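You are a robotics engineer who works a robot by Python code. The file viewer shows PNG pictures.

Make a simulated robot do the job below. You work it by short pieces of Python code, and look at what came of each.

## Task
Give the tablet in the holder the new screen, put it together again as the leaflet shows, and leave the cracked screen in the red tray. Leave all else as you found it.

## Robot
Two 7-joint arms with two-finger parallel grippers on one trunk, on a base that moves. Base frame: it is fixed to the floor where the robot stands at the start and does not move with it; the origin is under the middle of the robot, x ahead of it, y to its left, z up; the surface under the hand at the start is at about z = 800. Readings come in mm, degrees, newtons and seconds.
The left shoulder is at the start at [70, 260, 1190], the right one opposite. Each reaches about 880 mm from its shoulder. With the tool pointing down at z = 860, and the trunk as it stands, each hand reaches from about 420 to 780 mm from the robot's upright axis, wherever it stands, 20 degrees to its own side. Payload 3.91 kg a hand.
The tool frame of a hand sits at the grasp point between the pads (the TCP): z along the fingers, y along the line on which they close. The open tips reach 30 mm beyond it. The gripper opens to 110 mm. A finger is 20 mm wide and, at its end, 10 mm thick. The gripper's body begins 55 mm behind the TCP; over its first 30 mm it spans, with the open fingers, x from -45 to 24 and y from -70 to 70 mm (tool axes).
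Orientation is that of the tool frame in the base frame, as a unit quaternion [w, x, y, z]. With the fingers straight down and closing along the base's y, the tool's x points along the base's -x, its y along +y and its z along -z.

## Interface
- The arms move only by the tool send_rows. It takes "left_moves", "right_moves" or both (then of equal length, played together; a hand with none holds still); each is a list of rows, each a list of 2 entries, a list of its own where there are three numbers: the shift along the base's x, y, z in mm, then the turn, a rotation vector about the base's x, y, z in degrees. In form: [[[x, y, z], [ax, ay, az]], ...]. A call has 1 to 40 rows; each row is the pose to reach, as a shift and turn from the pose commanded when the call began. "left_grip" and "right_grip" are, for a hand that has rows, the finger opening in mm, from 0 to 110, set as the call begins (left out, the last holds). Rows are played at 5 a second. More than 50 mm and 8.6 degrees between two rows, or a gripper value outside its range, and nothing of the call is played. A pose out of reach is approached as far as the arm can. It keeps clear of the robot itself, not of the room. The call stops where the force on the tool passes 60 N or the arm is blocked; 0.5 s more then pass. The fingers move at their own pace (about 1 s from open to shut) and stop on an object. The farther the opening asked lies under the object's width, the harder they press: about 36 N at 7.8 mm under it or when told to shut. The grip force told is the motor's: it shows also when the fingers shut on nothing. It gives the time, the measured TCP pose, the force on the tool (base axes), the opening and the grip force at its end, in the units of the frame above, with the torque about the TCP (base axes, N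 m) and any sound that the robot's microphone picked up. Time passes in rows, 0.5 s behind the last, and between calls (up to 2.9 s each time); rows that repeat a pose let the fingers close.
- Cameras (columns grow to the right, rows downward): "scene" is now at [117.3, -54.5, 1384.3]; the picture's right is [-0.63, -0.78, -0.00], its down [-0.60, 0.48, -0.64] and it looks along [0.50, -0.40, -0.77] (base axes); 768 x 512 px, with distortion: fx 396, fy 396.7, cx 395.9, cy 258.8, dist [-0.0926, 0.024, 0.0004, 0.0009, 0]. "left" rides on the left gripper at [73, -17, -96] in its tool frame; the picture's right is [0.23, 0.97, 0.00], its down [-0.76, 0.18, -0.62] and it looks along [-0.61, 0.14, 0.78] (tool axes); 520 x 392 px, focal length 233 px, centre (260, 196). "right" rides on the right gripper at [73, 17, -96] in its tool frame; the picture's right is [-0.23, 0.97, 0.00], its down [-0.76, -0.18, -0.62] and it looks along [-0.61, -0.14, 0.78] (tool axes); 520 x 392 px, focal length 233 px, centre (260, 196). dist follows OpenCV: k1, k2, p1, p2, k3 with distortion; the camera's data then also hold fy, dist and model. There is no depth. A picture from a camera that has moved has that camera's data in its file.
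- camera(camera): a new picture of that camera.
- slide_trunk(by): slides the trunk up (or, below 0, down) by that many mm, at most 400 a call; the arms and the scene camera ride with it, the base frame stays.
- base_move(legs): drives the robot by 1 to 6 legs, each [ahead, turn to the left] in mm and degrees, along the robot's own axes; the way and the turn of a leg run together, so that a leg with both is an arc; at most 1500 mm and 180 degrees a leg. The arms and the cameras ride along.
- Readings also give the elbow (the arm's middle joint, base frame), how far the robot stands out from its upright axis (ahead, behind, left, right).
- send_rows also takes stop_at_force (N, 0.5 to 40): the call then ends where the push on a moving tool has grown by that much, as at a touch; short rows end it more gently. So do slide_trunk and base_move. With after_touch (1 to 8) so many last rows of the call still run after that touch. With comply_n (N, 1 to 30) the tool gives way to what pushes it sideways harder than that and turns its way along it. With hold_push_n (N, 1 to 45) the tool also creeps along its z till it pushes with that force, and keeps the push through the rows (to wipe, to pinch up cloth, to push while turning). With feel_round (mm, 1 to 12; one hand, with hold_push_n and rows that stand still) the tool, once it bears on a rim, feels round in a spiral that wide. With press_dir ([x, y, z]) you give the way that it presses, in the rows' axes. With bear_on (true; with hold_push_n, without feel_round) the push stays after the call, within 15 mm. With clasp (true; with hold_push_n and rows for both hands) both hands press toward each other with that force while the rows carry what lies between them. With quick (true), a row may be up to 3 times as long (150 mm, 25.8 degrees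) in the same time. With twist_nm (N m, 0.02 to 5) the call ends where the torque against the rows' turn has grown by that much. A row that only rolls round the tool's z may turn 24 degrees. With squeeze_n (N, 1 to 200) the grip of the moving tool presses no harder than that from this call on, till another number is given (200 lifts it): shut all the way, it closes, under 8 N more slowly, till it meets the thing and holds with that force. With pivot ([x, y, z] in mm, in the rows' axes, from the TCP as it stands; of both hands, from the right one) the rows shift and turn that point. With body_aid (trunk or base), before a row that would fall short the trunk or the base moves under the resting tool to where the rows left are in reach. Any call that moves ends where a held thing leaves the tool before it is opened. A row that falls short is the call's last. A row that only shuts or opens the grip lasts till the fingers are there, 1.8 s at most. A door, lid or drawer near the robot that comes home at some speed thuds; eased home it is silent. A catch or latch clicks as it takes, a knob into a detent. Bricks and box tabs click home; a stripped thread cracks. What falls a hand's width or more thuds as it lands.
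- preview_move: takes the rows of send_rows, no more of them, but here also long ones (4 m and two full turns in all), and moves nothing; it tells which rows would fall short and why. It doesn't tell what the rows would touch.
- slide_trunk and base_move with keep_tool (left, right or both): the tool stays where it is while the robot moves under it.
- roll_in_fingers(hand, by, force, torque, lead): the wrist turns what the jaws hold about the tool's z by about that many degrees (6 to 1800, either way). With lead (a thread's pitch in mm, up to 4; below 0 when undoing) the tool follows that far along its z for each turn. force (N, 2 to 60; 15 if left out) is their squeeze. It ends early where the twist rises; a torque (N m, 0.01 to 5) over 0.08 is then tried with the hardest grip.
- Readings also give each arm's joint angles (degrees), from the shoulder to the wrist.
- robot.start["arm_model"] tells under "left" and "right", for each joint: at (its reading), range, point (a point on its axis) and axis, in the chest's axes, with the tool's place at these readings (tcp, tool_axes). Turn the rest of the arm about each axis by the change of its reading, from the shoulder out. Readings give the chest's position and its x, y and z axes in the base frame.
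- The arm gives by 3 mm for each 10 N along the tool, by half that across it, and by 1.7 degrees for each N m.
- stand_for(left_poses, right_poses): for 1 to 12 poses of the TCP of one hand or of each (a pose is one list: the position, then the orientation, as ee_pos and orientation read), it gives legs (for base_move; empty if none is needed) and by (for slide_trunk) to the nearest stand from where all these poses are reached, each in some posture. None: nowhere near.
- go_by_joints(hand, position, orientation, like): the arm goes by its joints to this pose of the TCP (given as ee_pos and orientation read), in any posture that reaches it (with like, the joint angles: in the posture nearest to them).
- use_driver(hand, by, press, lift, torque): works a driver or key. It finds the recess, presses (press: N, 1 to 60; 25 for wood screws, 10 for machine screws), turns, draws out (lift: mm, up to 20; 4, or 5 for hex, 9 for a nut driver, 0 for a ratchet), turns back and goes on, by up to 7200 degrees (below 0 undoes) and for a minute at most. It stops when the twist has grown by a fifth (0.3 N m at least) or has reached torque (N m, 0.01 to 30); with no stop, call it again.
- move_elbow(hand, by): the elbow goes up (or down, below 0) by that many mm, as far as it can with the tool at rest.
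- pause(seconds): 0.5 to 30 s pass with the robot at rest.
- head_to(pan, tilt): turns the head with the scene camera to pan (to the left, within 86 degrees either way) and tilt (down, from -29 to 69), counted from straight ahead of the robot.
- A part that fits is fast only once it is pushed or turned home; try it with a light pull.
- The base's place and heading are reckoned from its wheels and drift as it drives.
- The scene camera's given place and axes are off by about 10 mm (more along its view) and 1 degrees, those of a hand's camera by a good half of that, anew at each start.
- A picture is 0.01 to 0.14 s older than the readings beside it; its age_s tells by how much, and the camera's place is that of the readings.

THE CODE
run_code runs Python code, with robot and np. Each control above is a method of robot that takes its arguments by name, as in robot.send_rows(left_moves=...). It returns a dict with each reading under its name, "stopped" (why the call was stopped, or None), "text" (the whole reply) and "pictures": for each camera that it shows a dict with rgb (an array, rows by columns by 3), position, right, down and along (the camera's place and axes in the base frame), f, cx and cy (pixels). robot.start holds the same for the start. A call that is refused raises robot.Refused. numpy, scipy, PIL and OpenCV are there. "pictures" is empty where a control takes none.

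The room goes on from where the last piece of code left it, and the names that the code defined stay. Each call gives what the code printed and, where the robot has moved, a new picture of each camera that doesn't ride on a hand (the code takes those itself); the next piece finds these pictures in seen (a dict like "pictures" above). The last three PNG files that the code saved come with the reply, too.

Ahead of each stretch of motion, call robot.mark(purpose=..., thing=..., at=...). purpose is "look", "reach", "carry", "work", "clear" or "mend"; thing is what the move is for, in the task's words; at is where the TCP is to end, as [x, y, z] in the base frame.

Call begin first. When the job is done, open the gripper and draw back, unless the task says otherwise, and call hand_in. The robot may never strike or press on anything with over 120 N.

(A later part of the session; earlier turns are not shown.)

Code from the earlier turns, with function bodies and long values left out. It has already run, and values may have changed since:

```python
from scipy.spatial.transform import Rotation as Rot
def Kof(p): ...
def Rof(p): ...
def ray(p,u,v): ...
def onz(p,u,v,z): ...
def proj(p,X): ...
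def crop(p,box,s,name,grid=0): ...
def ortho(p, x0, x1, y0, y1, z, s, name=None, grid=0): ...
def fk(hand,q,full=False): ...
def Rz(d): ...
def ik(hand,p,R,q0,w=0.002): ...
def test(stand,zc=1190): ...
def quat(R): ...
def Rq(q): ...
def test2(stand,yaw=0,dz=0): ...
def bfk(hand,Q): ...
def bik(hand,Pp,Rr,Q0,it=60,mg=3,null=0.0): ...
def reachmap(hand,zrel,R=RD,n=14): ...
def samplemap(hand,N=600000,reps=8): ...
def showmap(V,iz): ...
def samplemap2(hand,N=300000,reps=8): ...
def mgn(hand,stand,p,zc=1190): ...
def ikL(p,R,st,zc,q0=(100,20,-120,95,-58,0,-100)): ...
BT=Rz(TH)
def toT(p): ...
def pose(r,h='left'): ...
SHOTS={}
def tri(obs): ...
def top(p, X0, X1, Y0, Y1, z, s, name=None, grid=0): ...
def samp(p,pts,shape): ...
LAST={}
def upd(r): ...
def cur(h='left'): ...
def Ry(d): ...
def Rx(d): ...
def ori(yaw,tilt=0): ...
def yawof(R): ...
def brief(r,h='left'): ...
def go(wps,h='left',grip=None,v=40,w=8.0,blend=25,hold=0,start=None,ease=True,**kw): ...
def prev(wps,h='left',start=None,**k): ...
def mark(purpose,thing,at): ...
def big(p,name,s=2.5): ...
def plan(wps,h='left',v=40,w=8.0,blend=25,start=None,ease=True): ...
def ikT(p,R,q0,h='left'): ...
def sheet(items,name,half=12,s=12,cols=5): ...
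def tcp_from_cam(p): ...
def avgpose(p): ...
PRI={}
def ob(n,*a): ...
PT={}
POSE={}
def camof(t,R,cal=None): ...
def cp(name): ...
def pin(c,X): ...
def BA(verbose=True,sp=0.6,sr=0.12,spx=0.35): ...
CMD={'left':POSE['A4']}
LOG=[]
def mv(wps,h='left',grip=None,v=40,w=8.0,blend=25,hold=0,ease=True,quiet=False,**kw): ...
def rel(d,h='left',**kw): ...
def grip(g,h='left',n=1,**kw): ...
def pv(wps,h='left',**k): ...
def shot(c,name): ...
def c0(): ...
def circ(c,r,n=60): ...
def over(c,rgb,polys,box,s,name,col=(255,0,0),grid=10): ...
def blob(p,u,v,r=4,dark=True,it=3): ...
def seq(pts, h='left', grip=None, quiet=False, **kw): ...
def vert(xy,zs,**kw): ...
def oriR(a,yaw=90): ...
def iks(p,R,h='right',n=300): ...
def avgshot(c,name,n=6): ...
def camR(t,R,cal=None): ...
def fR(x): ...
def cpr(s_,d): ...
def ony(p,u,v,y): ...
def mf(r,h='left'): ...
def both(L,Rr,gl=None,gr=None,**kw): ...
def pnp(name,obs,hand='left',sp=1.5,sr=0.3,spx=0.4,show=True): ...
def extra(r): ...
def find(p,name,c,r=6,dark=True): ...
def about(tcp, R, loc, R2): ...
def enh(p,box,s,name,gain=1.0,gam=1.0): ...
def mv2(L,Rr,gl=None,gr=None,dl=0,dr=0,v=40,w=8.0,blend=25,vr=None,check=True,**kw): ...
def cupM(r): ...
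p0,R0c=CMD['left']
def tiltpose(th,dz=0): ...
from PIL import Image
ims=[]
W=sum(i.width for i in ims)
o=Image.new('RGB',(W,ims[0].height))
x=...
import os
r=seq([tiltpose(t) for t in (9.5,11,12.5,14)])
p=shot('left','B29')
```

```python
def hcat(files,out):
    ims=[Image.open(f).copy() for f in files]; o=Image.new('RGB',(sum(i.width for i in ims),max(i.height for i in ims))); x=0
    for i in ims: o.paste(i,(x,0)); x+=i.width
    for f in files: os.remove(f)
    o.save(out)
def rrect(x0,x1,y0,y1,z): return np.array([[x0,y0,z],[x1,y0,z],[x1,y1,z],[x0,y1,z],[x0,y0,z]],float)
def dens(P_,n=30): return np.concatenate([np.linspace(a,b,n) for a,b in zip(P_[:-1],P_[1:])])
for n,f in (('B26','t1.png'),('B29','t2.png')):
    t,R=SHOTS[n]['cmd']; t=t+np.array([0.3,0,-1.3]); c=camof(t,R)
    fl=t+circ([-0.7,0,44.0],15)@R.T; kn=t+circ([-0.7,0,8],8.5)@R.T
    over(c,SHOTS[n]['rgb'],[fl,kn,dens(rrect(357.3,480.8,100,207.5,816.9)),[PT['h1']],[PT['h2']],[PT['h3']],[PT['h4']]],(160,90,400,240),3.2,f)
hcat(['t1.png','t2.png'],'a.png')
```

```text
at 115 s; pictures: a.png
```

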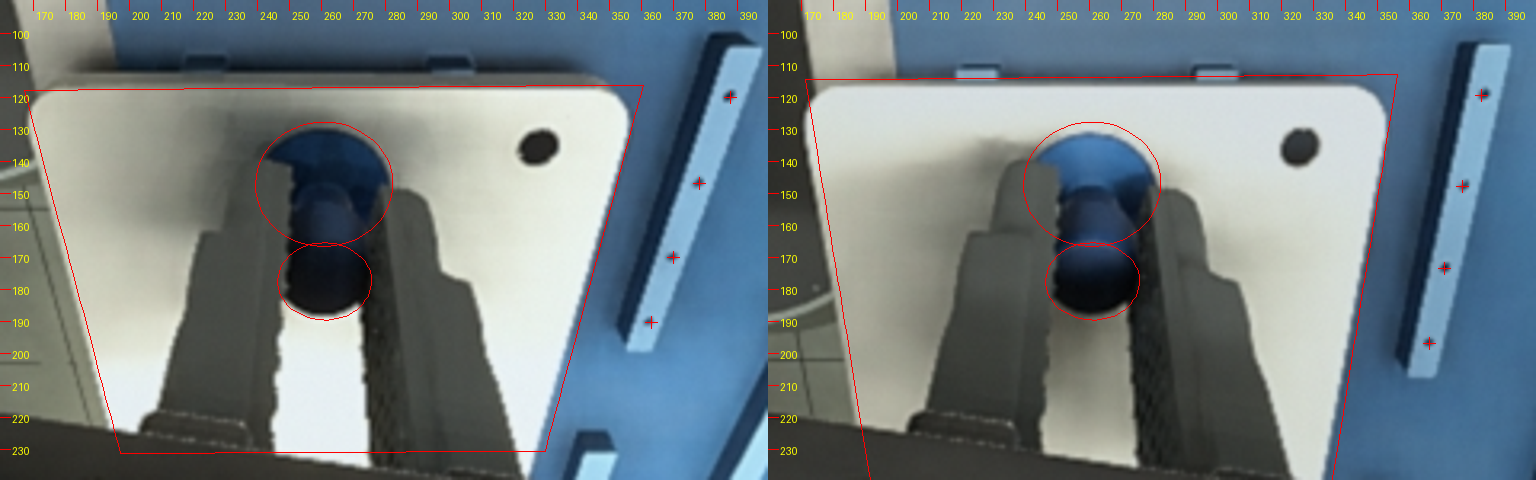

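```python
r=robot.camera(camera='left'); print(r.keys()); print(r['text'][:1500])
for l in LOG[-8:]:
    d=l[1]; print(np.round(l[0][0],1), BT.T@np.array(d['left_ft_force']), BT.T@np.array(d['left_ft_torque']), d.get('left_mean force'))
```

```text
dict_keys(['stopped', 'text', 'taken', 'pictures'])
taken
[501.8 301.1 872.6] [-0.49  0.1  -0.9 ] [-0.02  0.    0.02] [0.15, -0.23, -0.01]
[458.  276.  854.5] [-0.47  2.24  3.6 ] [ 0.05  0.   -0.04] [1.01, 0.33, 4.66]
[458.6 448.4 868.6] [-0.53  1.43 -0.1 ] [ 0.06 -0.01 -0.03] [1.37, -0.45, -1.12]
[458.6 446.6 872.6] [-0.55 -1.22 -0.4 ] [-0.01 -0.02 -0.03] [-1.33, 0.41, -0.67]
[417.  186.  862.2] [-0.29 -1.47  1.2 ] [0.03 0.   0.01] [-0.36, 0.33, 0.57]
[417.  182.9 862.9] [0.2  0.47 1.  ] [-0.09  0.02  0.01] None
[417.  179.7 863.4] [ 0.29 -0.06  1.1 ] [-0.15 -0.01 -0.03] None
[417.  174.9 863.8] [0.41 1.04 0.9 ] [-0.14 -0.   -0.01] None
at 115 s; pictures: none, as the robot has not moved
```

```python
print(BT.T@np.array(LAST['right_ft_torque']))
p=avgshot('right','R20',4); Image.fromarray(p['rgb']).resize((1040,784),Image.LANCZOS).save('b.png')
p=avgshot('left','B29',6); enh(p,(205,95,325,205),7,'a.png',1.0,1.3)
p=avgshot('scene','S8',4); enh(p,(400,320,570,450),6,'c.png',1.0,0.8)
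```

```text
[ 0.02 -0.    0.01]
B29 camTCP-cmd [ 0.42 -0.5  -2.58] [-0.55  0.21  0.24]
at 115 s; pictures: b.png, a.png, c.png
```

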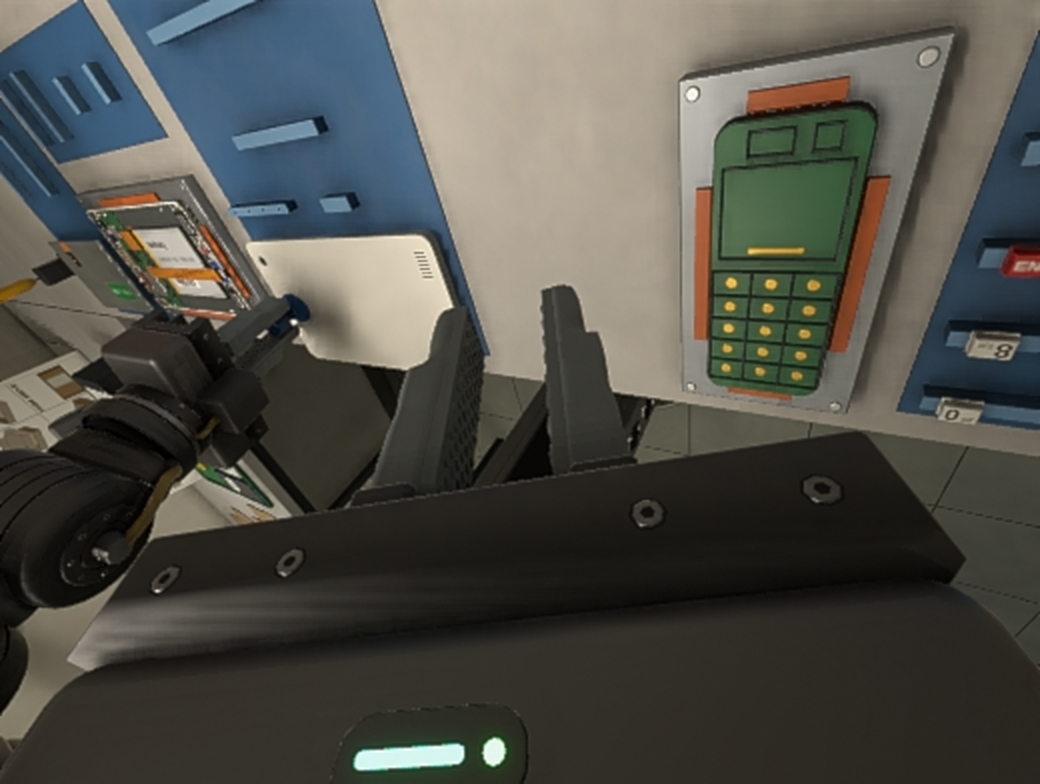

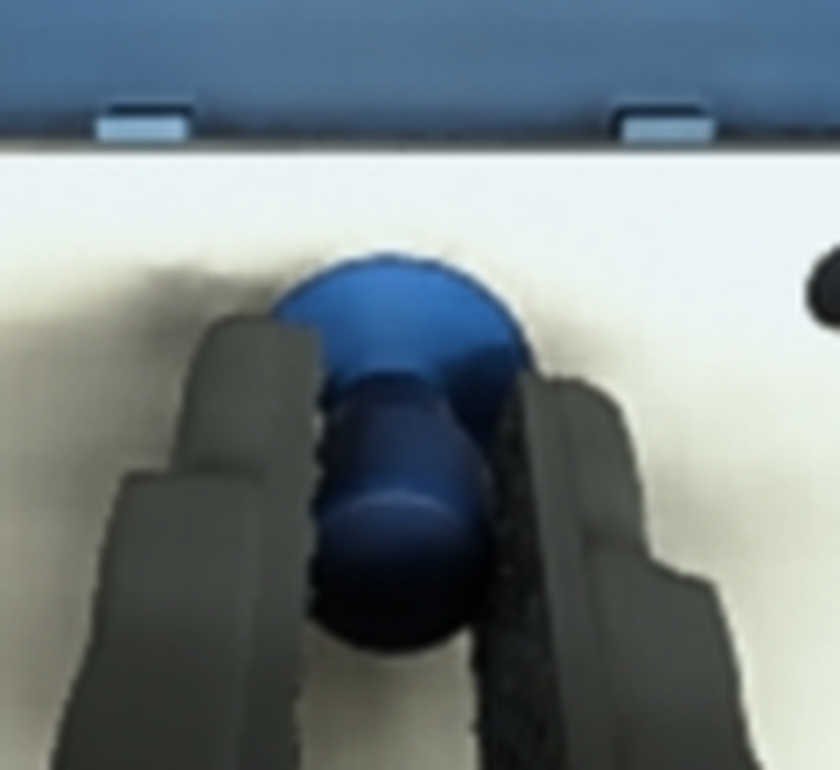

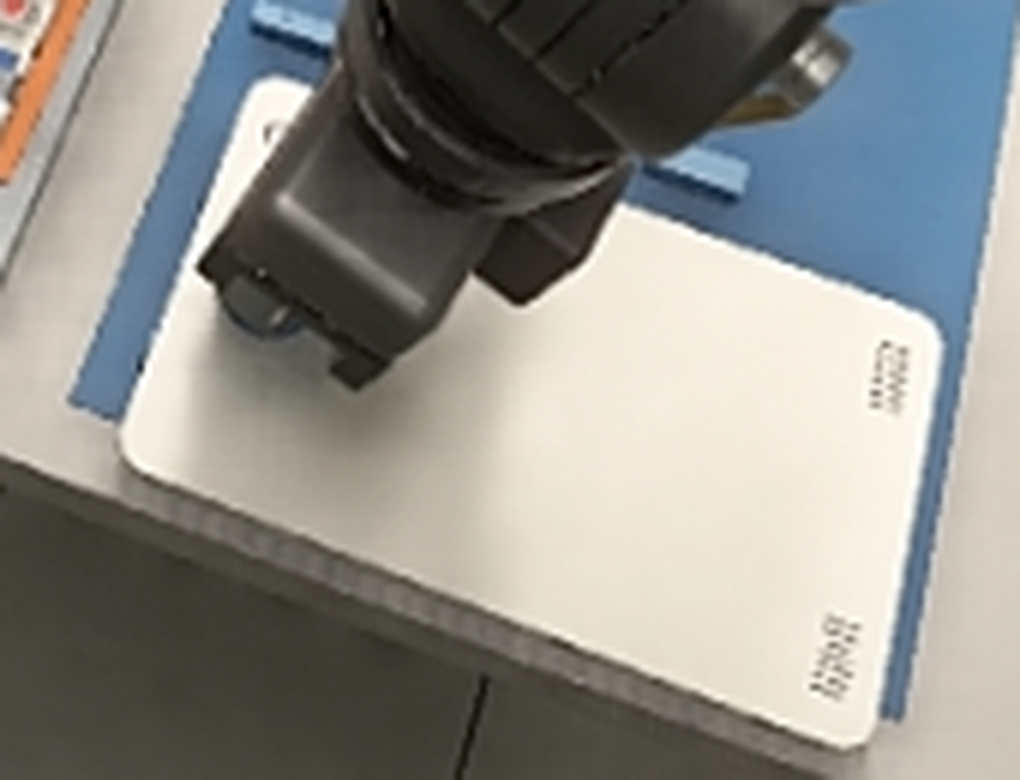

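```python
p=avgshot('right','R20',8)
t,R=CMD['right']; c=camR(t+np.array([-.2,-.5,-2.3]),R)
tl,Rl=CMD['left']; tl=tl+np.array([0.3,0,-1.3])
over(c,p['rgb'],[tl+circ([-0.7,0,44.0],15)@Rl.T,dens(rrect(357.3,480.8,4,207.5,816.9))],(110,105,180,190),9,'t1.png')
enh(p,(110,105,180,190),9,'t2.png',1.3,0.6); hcat(['t1.png','t2.png'],'a.png')
```

```text
at 115 s; pictures: a.png
```

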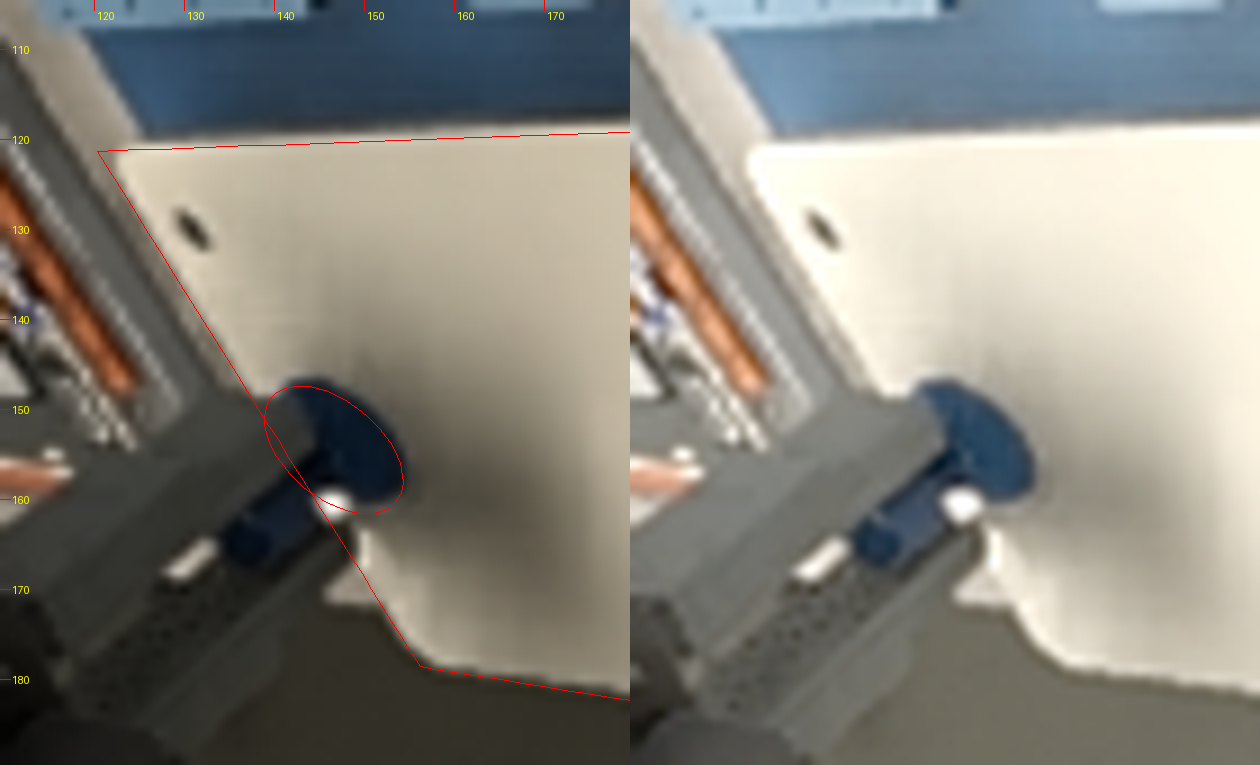

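```python
mark('work','suction cup',tiltpose(22)[0])
r=seq([tiltpose(t) for t in (16,18,20,22,22)])
print(cupM(r))
p=avgshot('left','B30',4); enh(p,(205,95,325,205),7,'a.png',1.0,1.3)
```

```text
t=115.9 left T=[418.17 168.22 863.  ] yaw=256.2 z=[0.001, 0.373, -0.928] F=[-0.08 -0.39  1.4 ] M=[0.01, 0.01, 0.0] w=16.4 gf=36.0 q=[90.2, -13.7, -125.5, 97.3, -74.8, 4.2, 99.3] stop=None
   left joints allow a turn about the tool's z of: [280.0, -70.0]
   meas-cmd [ 1.17 -0.23 -0.45] [-0.1  -0.15  0.15]
[ 0.  0. -0.]
B30 camTCP-cmd [ 1.58 -0.74 -2.19] [-0.09 -0.21  0.24]
at 116 s; pictures: scene, a.png
```

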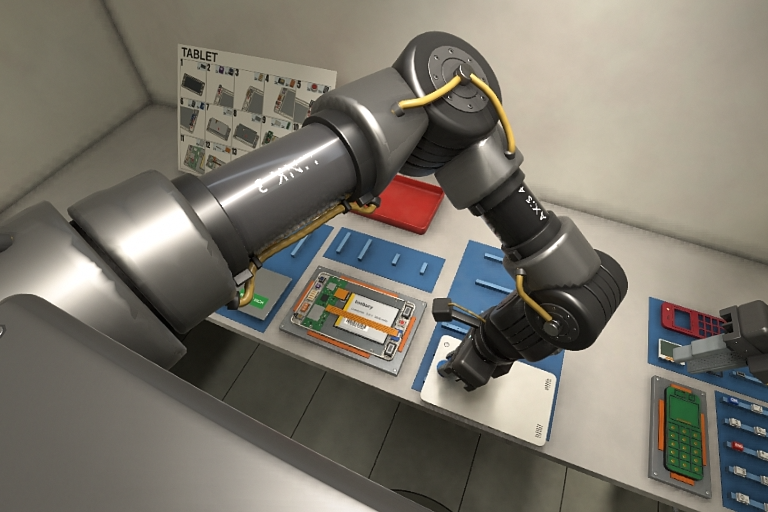

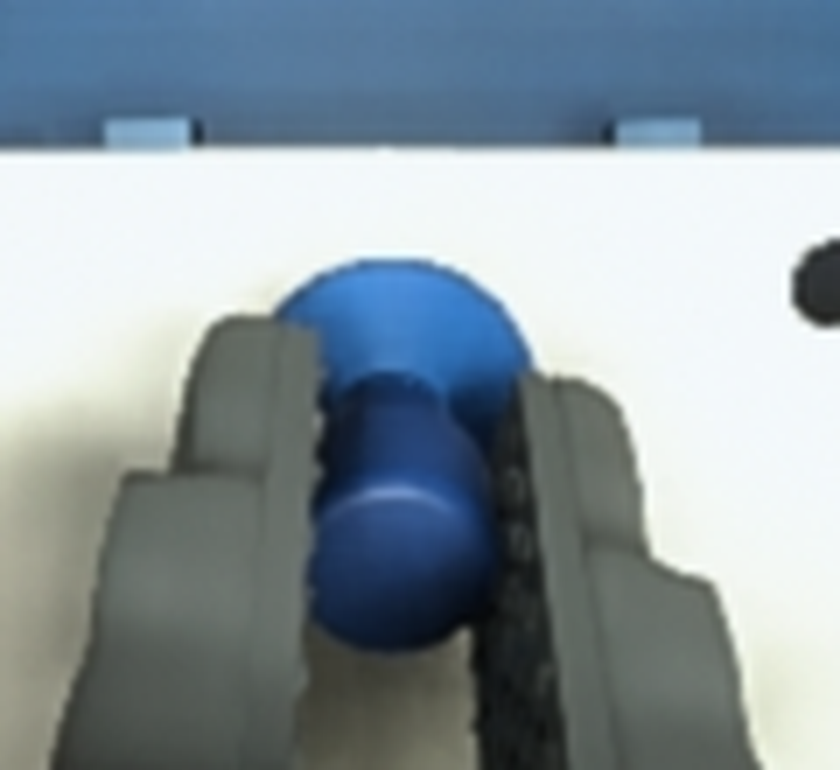

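```python
p1,R1=CMD['left']
mark('carry','suction cup',(452,838.4,844))
r=mv([(p1+np.array([0,2,12]),Rx(19)@R0c),((430,215,884),Rx(6)@R0c),((456,310,878),ori(257))],v=35,blend=15)
p=avgshot('left','C1',6); Image.fromarray(p['rgb']).resize((1560,1176),Image.LANCZOS).crop((0,0,1560,900)).save('a.png')
```

```text
t=117.5 left T=[454.52 310.35 878.4 ] yaw=257.0 z=[0.001, -0.004, -1.0] F=[ 0.59 -0.12 -0.6 ] M=[0.03, 0.03, -0.01] w=16.4 gf=36.2 q=[94.7, 25.3, -125.7, 117.9, -57.5, -11.2, 77.4] stop=None
   left joints allow a turn about the tool's z of: [250.0, -90.0]
   meas-cmd [-1.48  0.35  0.4 ] [-0.25 -0.06 -0.02]
C1 camTCP-cmd [ 0.36 -0.57 -1.45] [-0.27  0.03 -0.06]
at 118 s; pictures: scene, a.png
```

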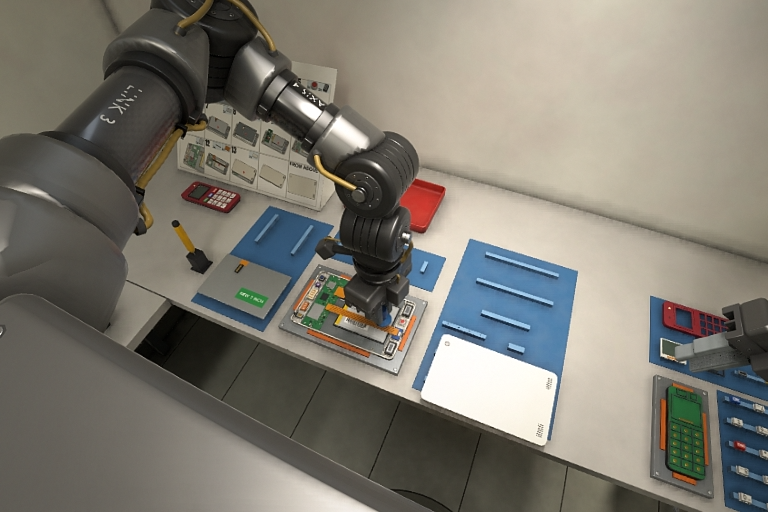

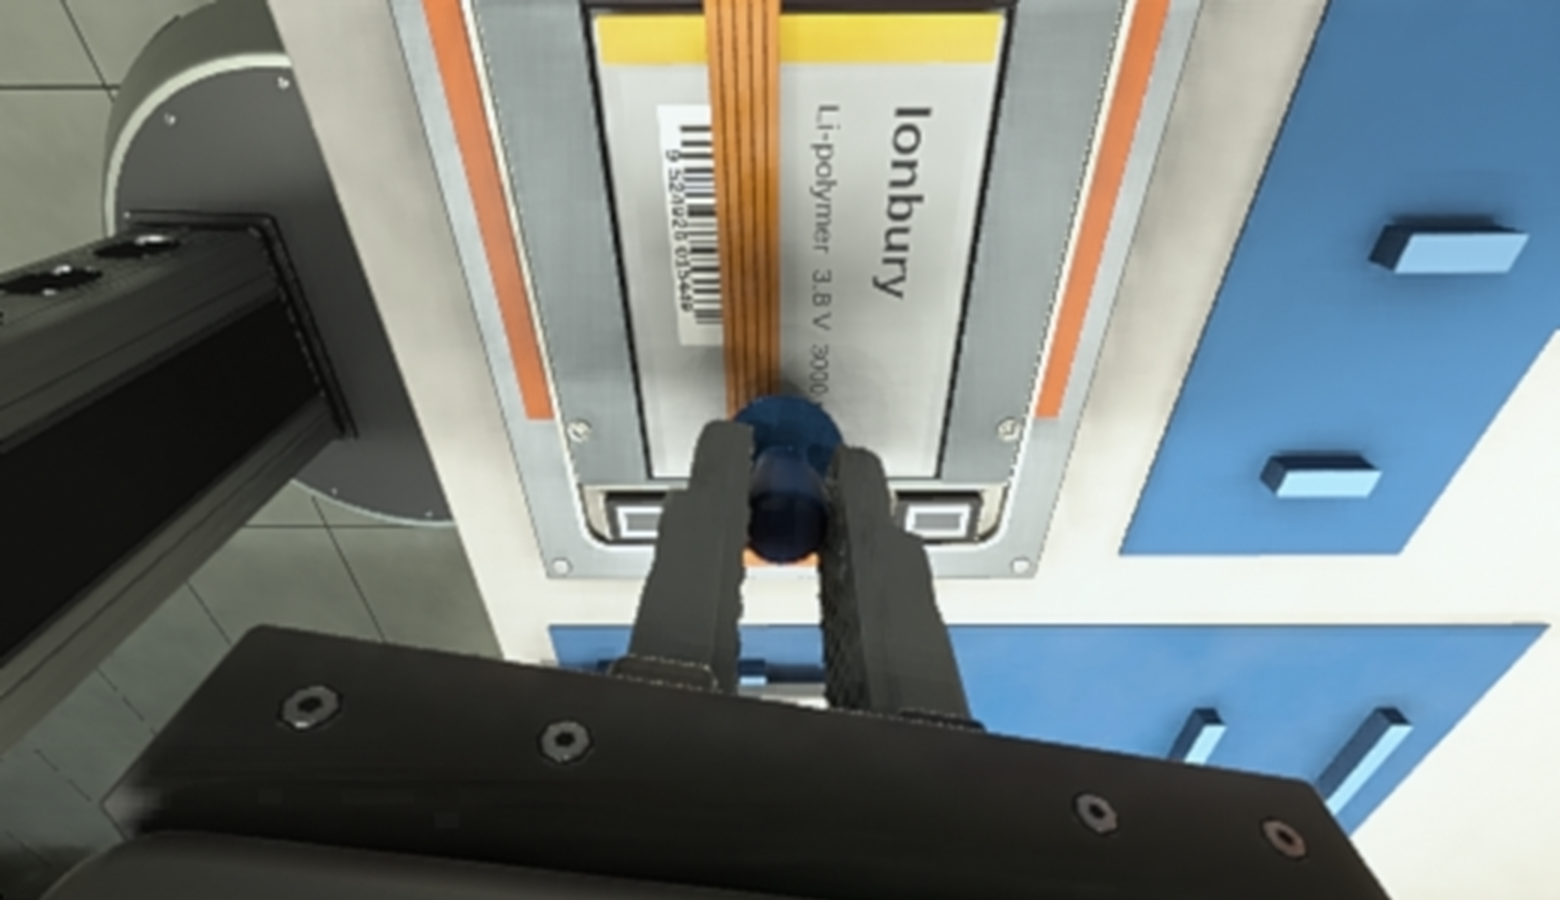

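```python
r=mv([((456,385,876),)],v=40)
p=avgshot('left','C2',8); Image.fromarray(p['rgb']).crop((100,0,420,220)).resize((1600,1100),Image.LANCZOS).save('a.png')
```

```text
t=118.8 left T=[455.75 384.86 874.9 ] yaw=257.0 z=[0.002, -0.002, -1.0] F=[-0.04 -0.71 -0.7 ] M=[0.01, 0.06, -0.04] w=16.4 gf=36.3 q=[93.2, 38.2, -124.7, 118.8, -59.4, -12.9, 65.7] stop=None
   left joints allow a turn about the tool's z of: [240.0, -100.0]
   meas-cmd [-0.25 -0.14 -1.1 ] [-0.14 -0.09 -0.02]
C2 camTCP-cmd [ 0.35 -1.22 -2.96] [-0.11 -0.06 -0.05]
at 119 s; pictures: scene, a.png
```

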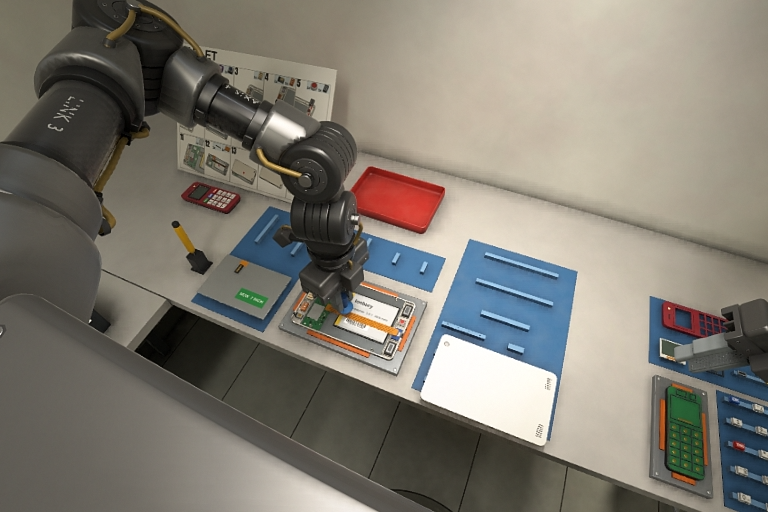

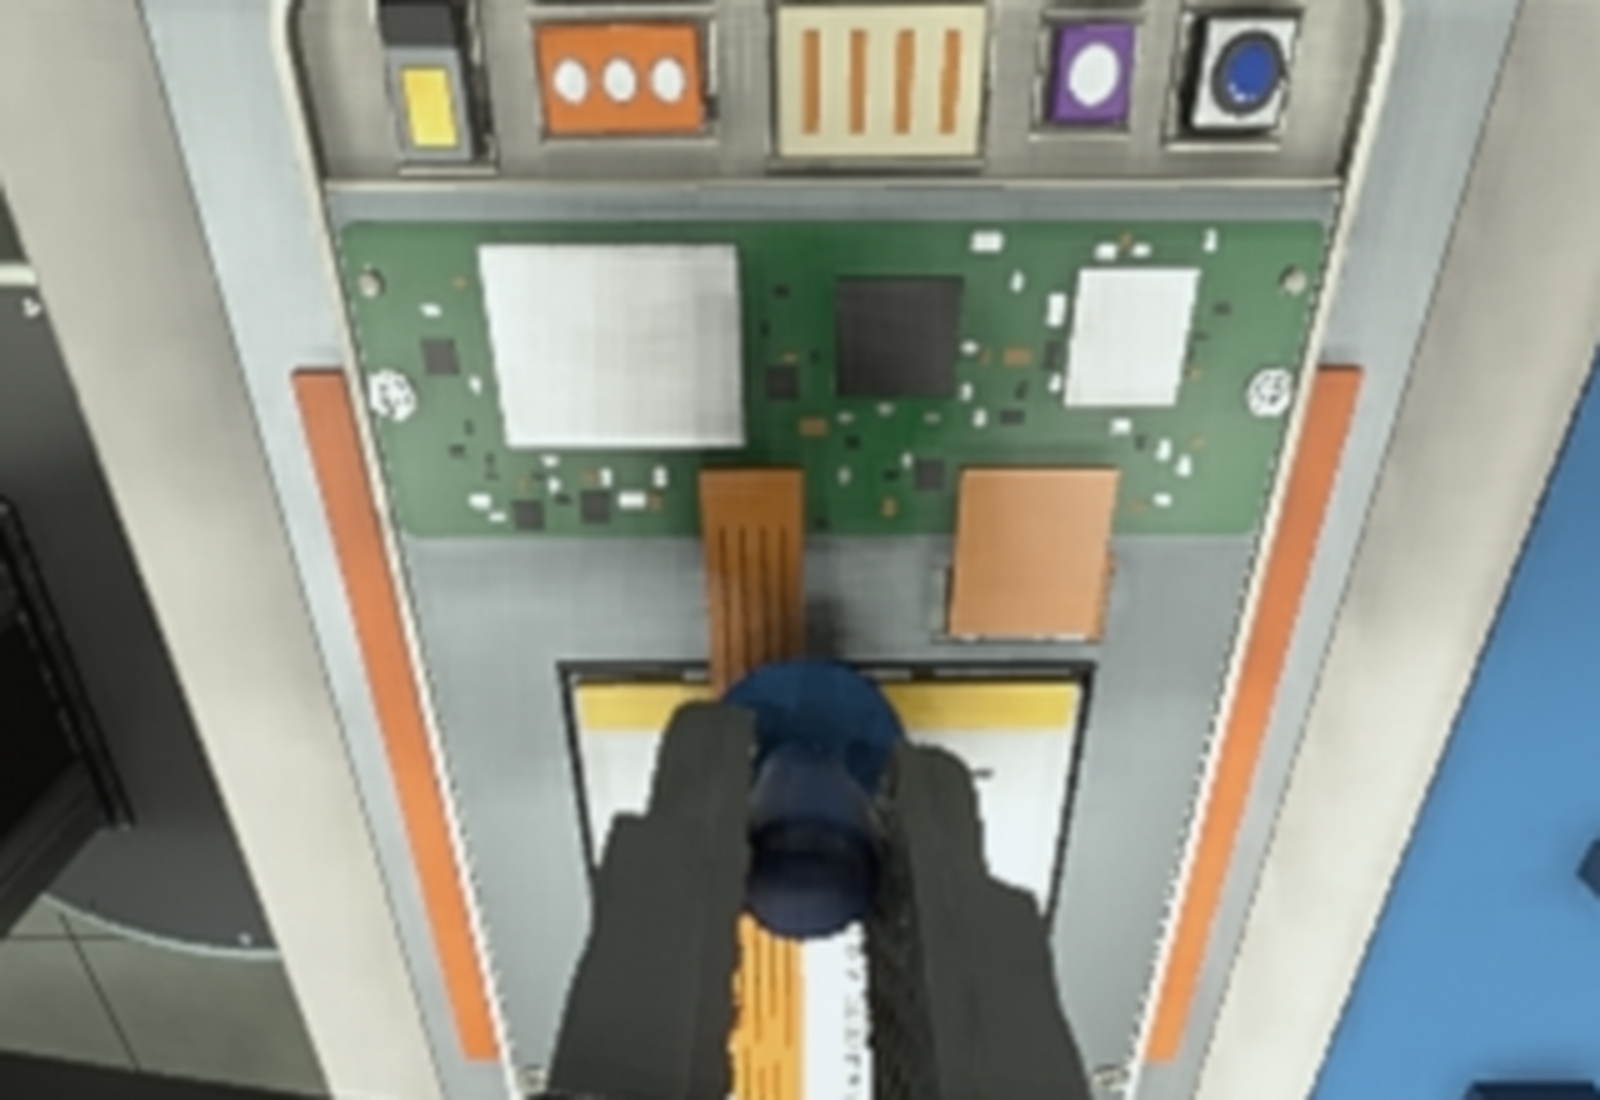

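```python
r=mv([((456,450,876),)],v=40)
p=avgshot('left','C3',8); Image.fromarray(p['rgb']).crop((120,40,400,250)).resize((1400,1050),Image.LANCZOS).save('a.png')
```

```text
t=119.9 left T=[454.81 449.6  875.  ] yaw=257.0 z=[0.002, -0.002, -1.0] F=[-0.14  0.33  0.1 ] M=[0.01, 0.01, -0.03] w=16.4 gf=35.7 q=[94.6, 49.0, -124.5, 118.3, -60.6, -11.4, 54.8] stop=None
   left joints allow a turn about the tool's z of: [230.0, -120.0]
   meas-cmd [-1.19 -0.4  -1.  ] [-0.14 -0.09 -0.02]
C3 camTCP-cmd [ 0.22 -1.94 -2.69] [-0.16  0.05  0.06]
at 120 s; pictures: scene, a.png
```

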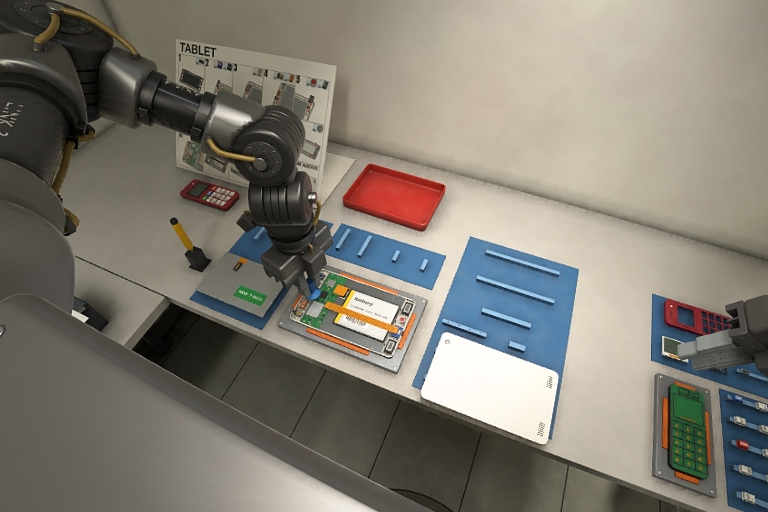

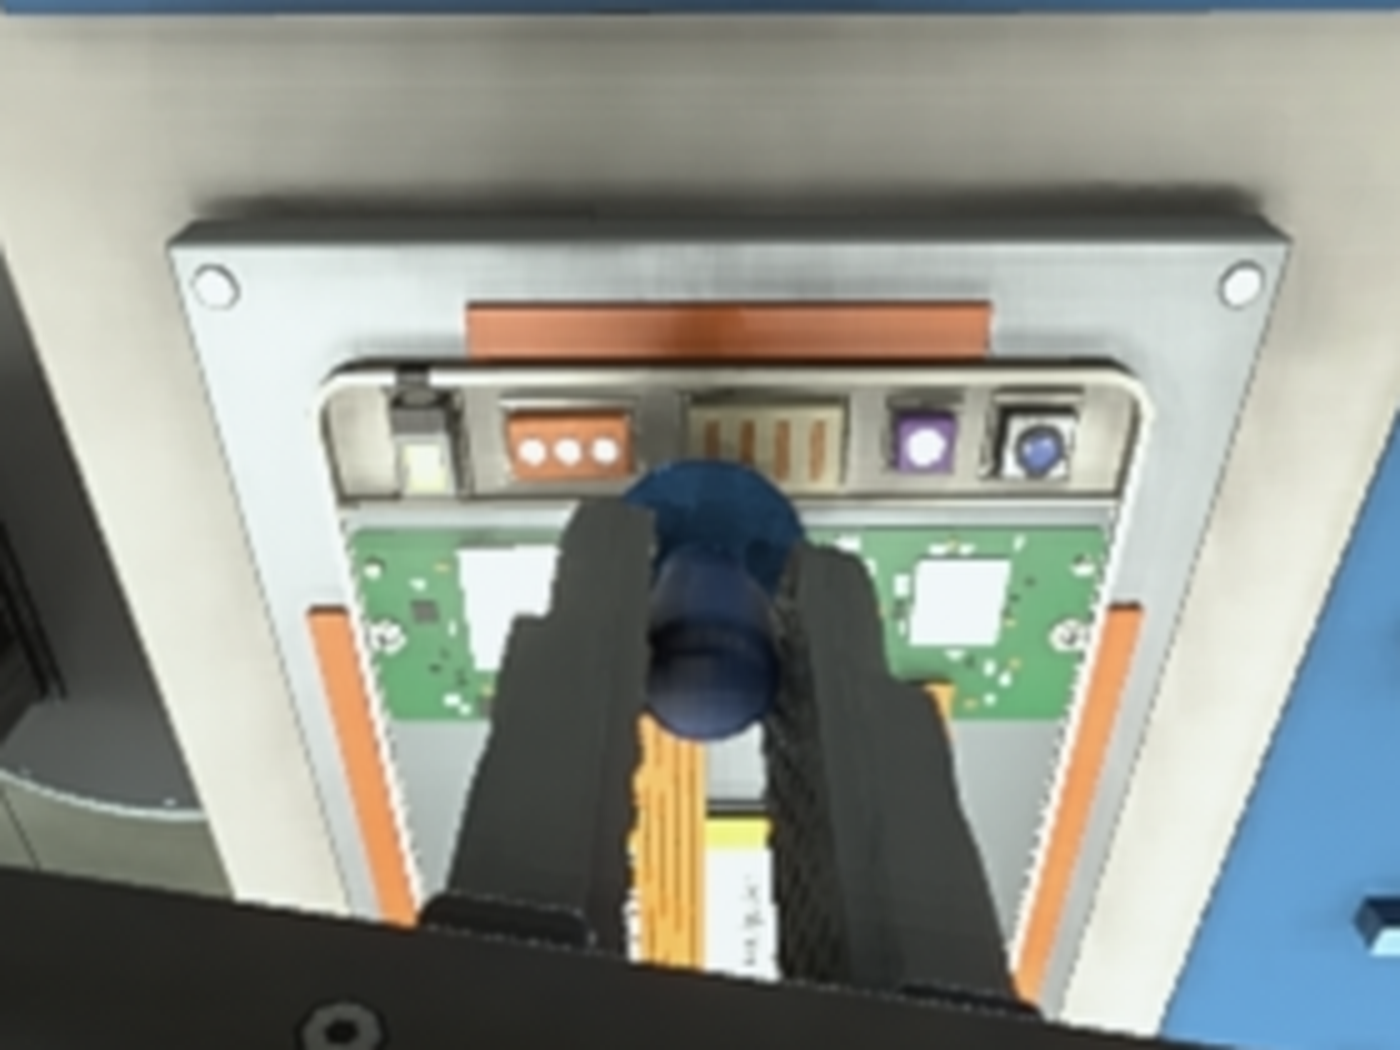

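```python
print(list(POSE.keys()))
crop(SHOTS['C1'],(120,0,420,220),5,'a.png',10); crop(SHOTS['C2'],(140,0,400,130),6,'b.png',10); crop(SHOTS['C3'],(140,70,400,200),6,'c.png',10)
```

```text
['A1', 'A2', 'A3', 'A4', 'A7', 'B1', 'B11', 'B13', 'B2', 'B14', 'B21', 'B24']
at 120 s; pictures: a.png, b.png, c.png
```

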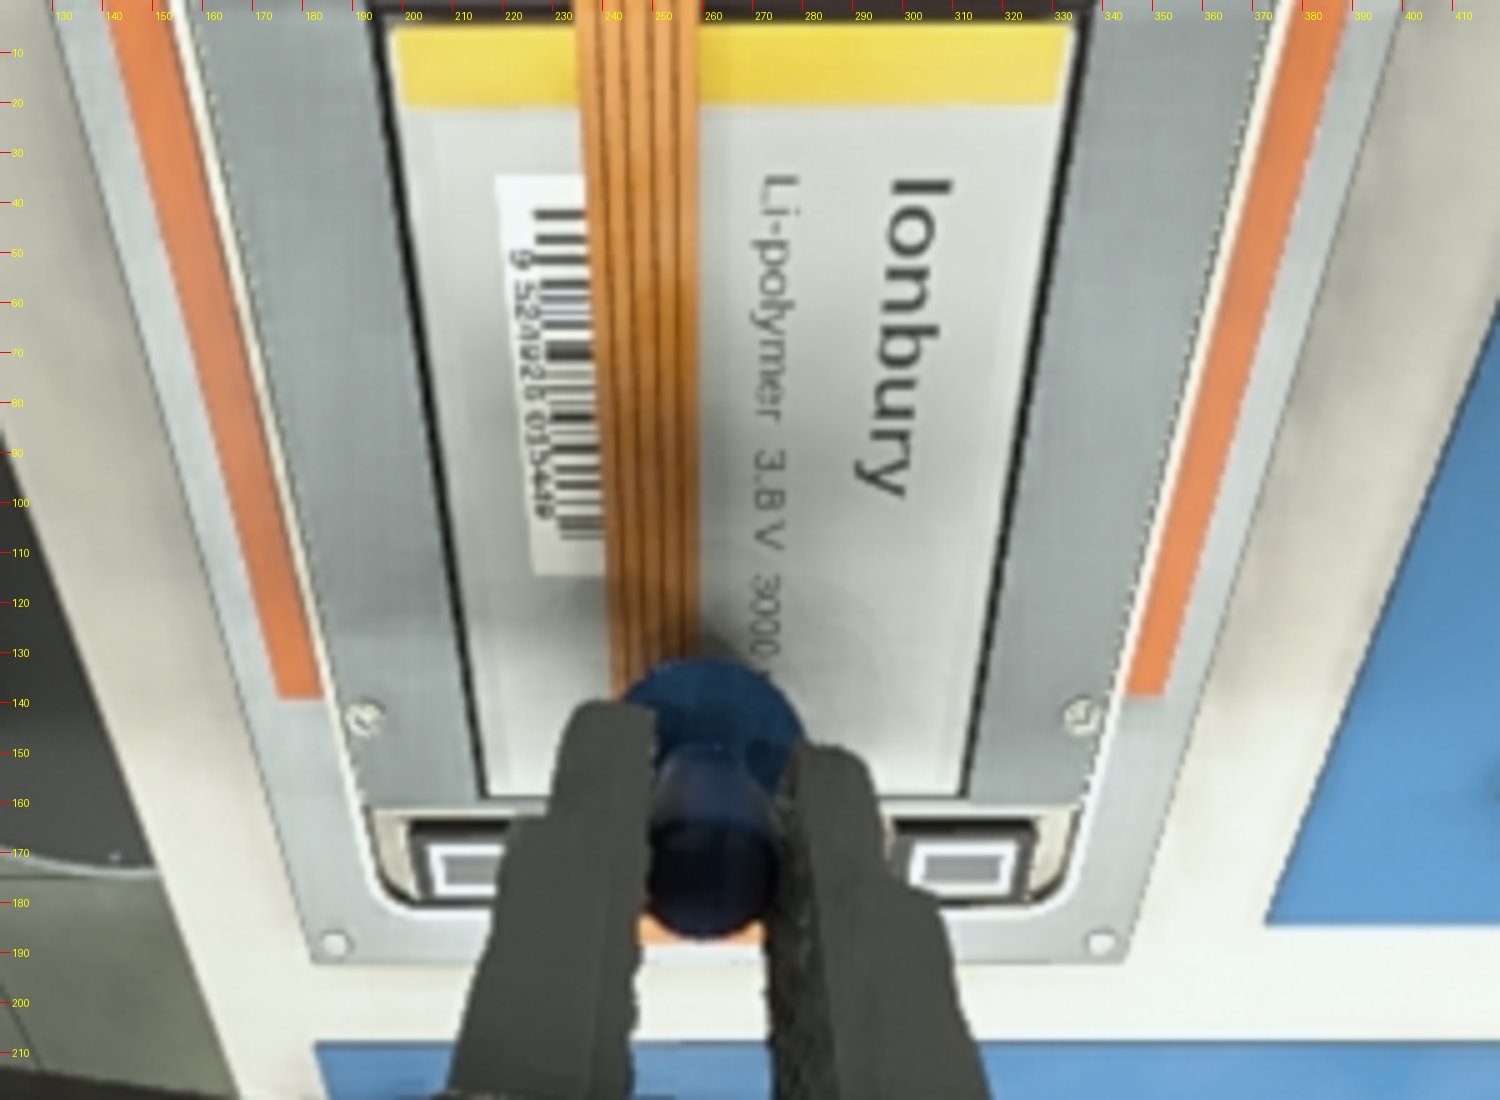

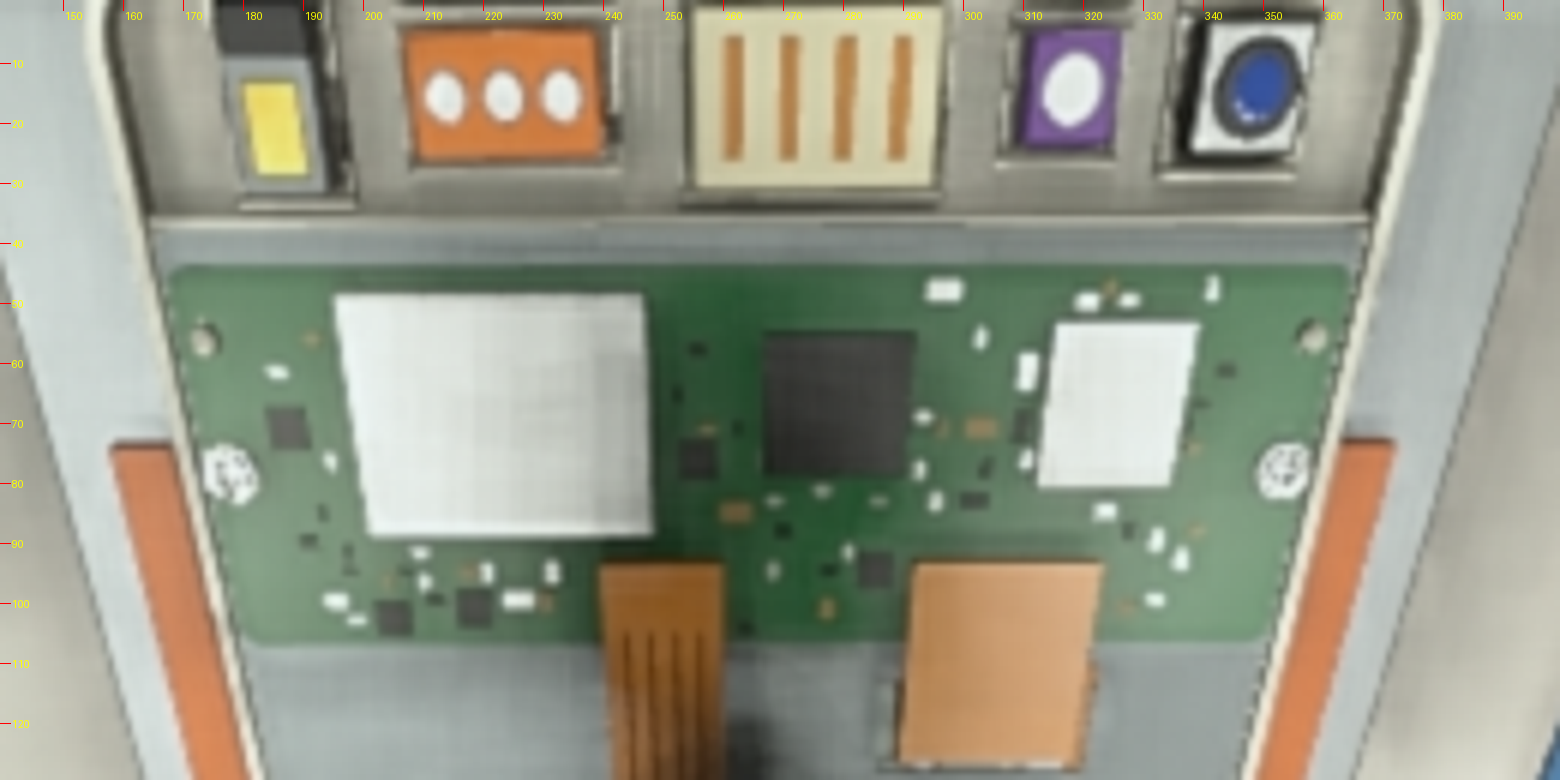

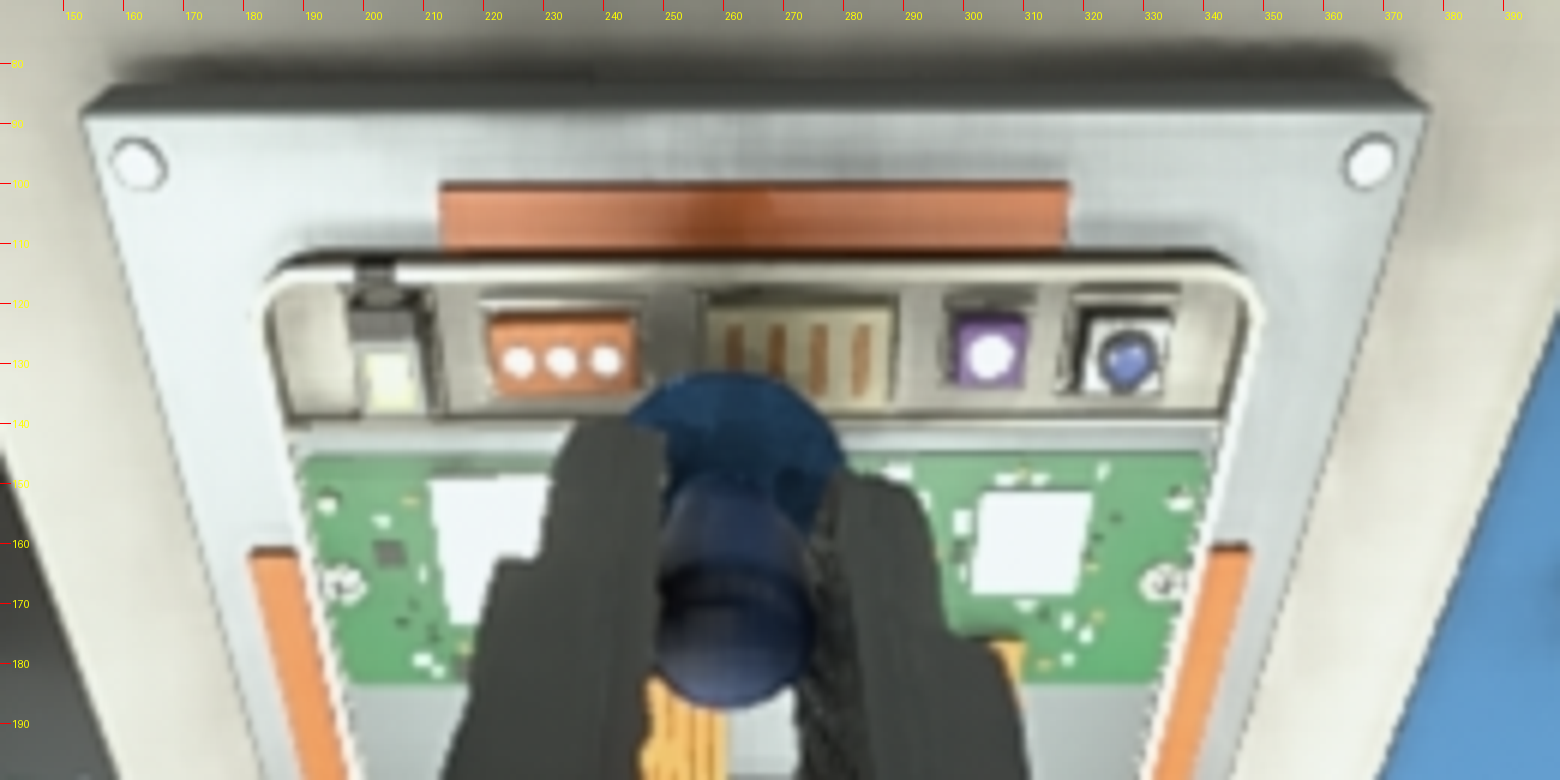

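```python
crop(SHOTS['C2'],(160,110,380,260),7,'a.png',10)
def bl(n,u,v,r=4,dark=False): return (n,)+blob(SHOTS[n],u,v,r,dark)
ob('hNR',('C1',186.5,188.1)); ob('hFR',('C1',339.7,188.1)); ob('oFR',('C1',352.3,138.7)); ob('bmNL',('C1',182.1,207.9))
ob('hNL',('C3',162.8,97.2)); ob('hFL',('C3',368,96.7)); ob('oFL',('C2',371.8,73.7),('C3',348.3,161.5)); ob('oNL',('C2',158,74.3),('C3',181,162.5))
ob('sNL',('C2',177.7,78.7),('C3',196.3,166.8)); ob('sFL',('C2',353.3,77.8),('C3',333.7,166.5))
ob('pN',('C2',173.5,56.2),('C3',194,153.5)); ob('pF',('C2',358.2,55.7),('C3',336.2,152.7))
ob('shNL',('C2',195,48.7),('C3',211,149.5)); ob('shNR',('C2',200.8,89),('C3',214.7,173.5))
ob('chNL',('C2',315.7,53.3),('C3',303,151.5)); ob('chFR',('C2',334.7,80.5),('C3',319,168.3))
ob('sfFL',('C2',323.5,93.3),('C3',310.3,176.7))
ob('dot1',bl('C2',213.5,15.7,5),bl('C3',225.8,129.8,3.5)); ob('dot3',bl('C2',233.2,15.5,5),bl('C3',240.3,129.5,3.5)); ob('dotp',bl('C2',318.2,14.5,7.5),bl('C3',304.7,128.7,5))
ob('mk1',bl('C2',187.2,70.8,5,True),bl('C3',204.2,161.7,3.5,True))
print(PRI)
PRI['oNL']=813.0
BA(1,sp=1.0,sr=0.15)
for n in ('hNR','hFR','hNL','hFL','oFL','oFR','oNL','sNL','sFL','pN','pF','shNL','shNR','chNL','chFR','sfFL','dot1','dot3','dotp','mk1'): print(n,PT[n])
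for n in ('C1','C2','C3'): print(n,POSE[n][0]-SHOTS[n]['cmd'][0],np.degrees(Rot.from_matrix(POSE[n][1]@SHOTS[n]['cmd'][1].T).as_rotvec()))
```

```text
{'smFR': 'mat', 'smFL': 'mat', 'smNL': 'mat', 'hFL': 'hold', 'hFR': 'hold', 'hNL': 'hold', 'hNR': 'hold', 'bmNL': 'mat', 'smNR': 'mat', 'h1': 'rail', 'h2': 'rail', 'r2a': 'rail', 'r2b': 'rail', 'oFL': 'stop', 'oFR': 'stop', 'h3': 'rail', 'h4': 'rail'}
dc [ 2.25 -0.37 -6.86] +- [0.43 0.29 0.68] dr [ 0.79  0.52 -0.47] +- [0.11 0.09 0.1 ] tip [ 9.57 30.07  0.92] z {'hold': np.float64(810.9), 'mat': np.float64(799.83), 'rail': np.float64(810.35), 'stop': np.float64(812.88)}
hNR [387.49 257.7  810.91]
hFR [527.47 256.83 810.9 ]
hNL [388.69 477.99 810.9 ]
hFL [528.94 477.06 810.9 ]
oFL [526.62 427.11 812.87]
oFR [525.86 306.82 812.89]
oNL [390.49 427.69 813.01]
sNL [403.79 426.1  817.45]
sFL [513.49 425.95 818.29]
pN [404.32 438.41 817.95]
pF [513.62 437.75 817.34]
shNL [418.01 442.23 818.93]
shNR [417.72 420.27 818.68]
chNL [488.08 439.24 817.78]
chFR [502.03 424.62 818.75]
sfFL [495.87 417.48 820.18]
dot1 [430.63 457.16 817.64]
dot3 [441.07 457.17 817.48]
dotp [487.04 457.28 817.55]
mk1 [410.76 430.21 816.46]
C1 [-0.32  0.44 -0.95] [-0.28  0.03  0.09]
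C2 [-0.21 -0.32 -1.93] [-0.12 -0.06  0.11]
C3 [-0.3  -0.48 -1.84] [-0.12 -0.04  0.01]
at 120 s; pictures: a.png
```

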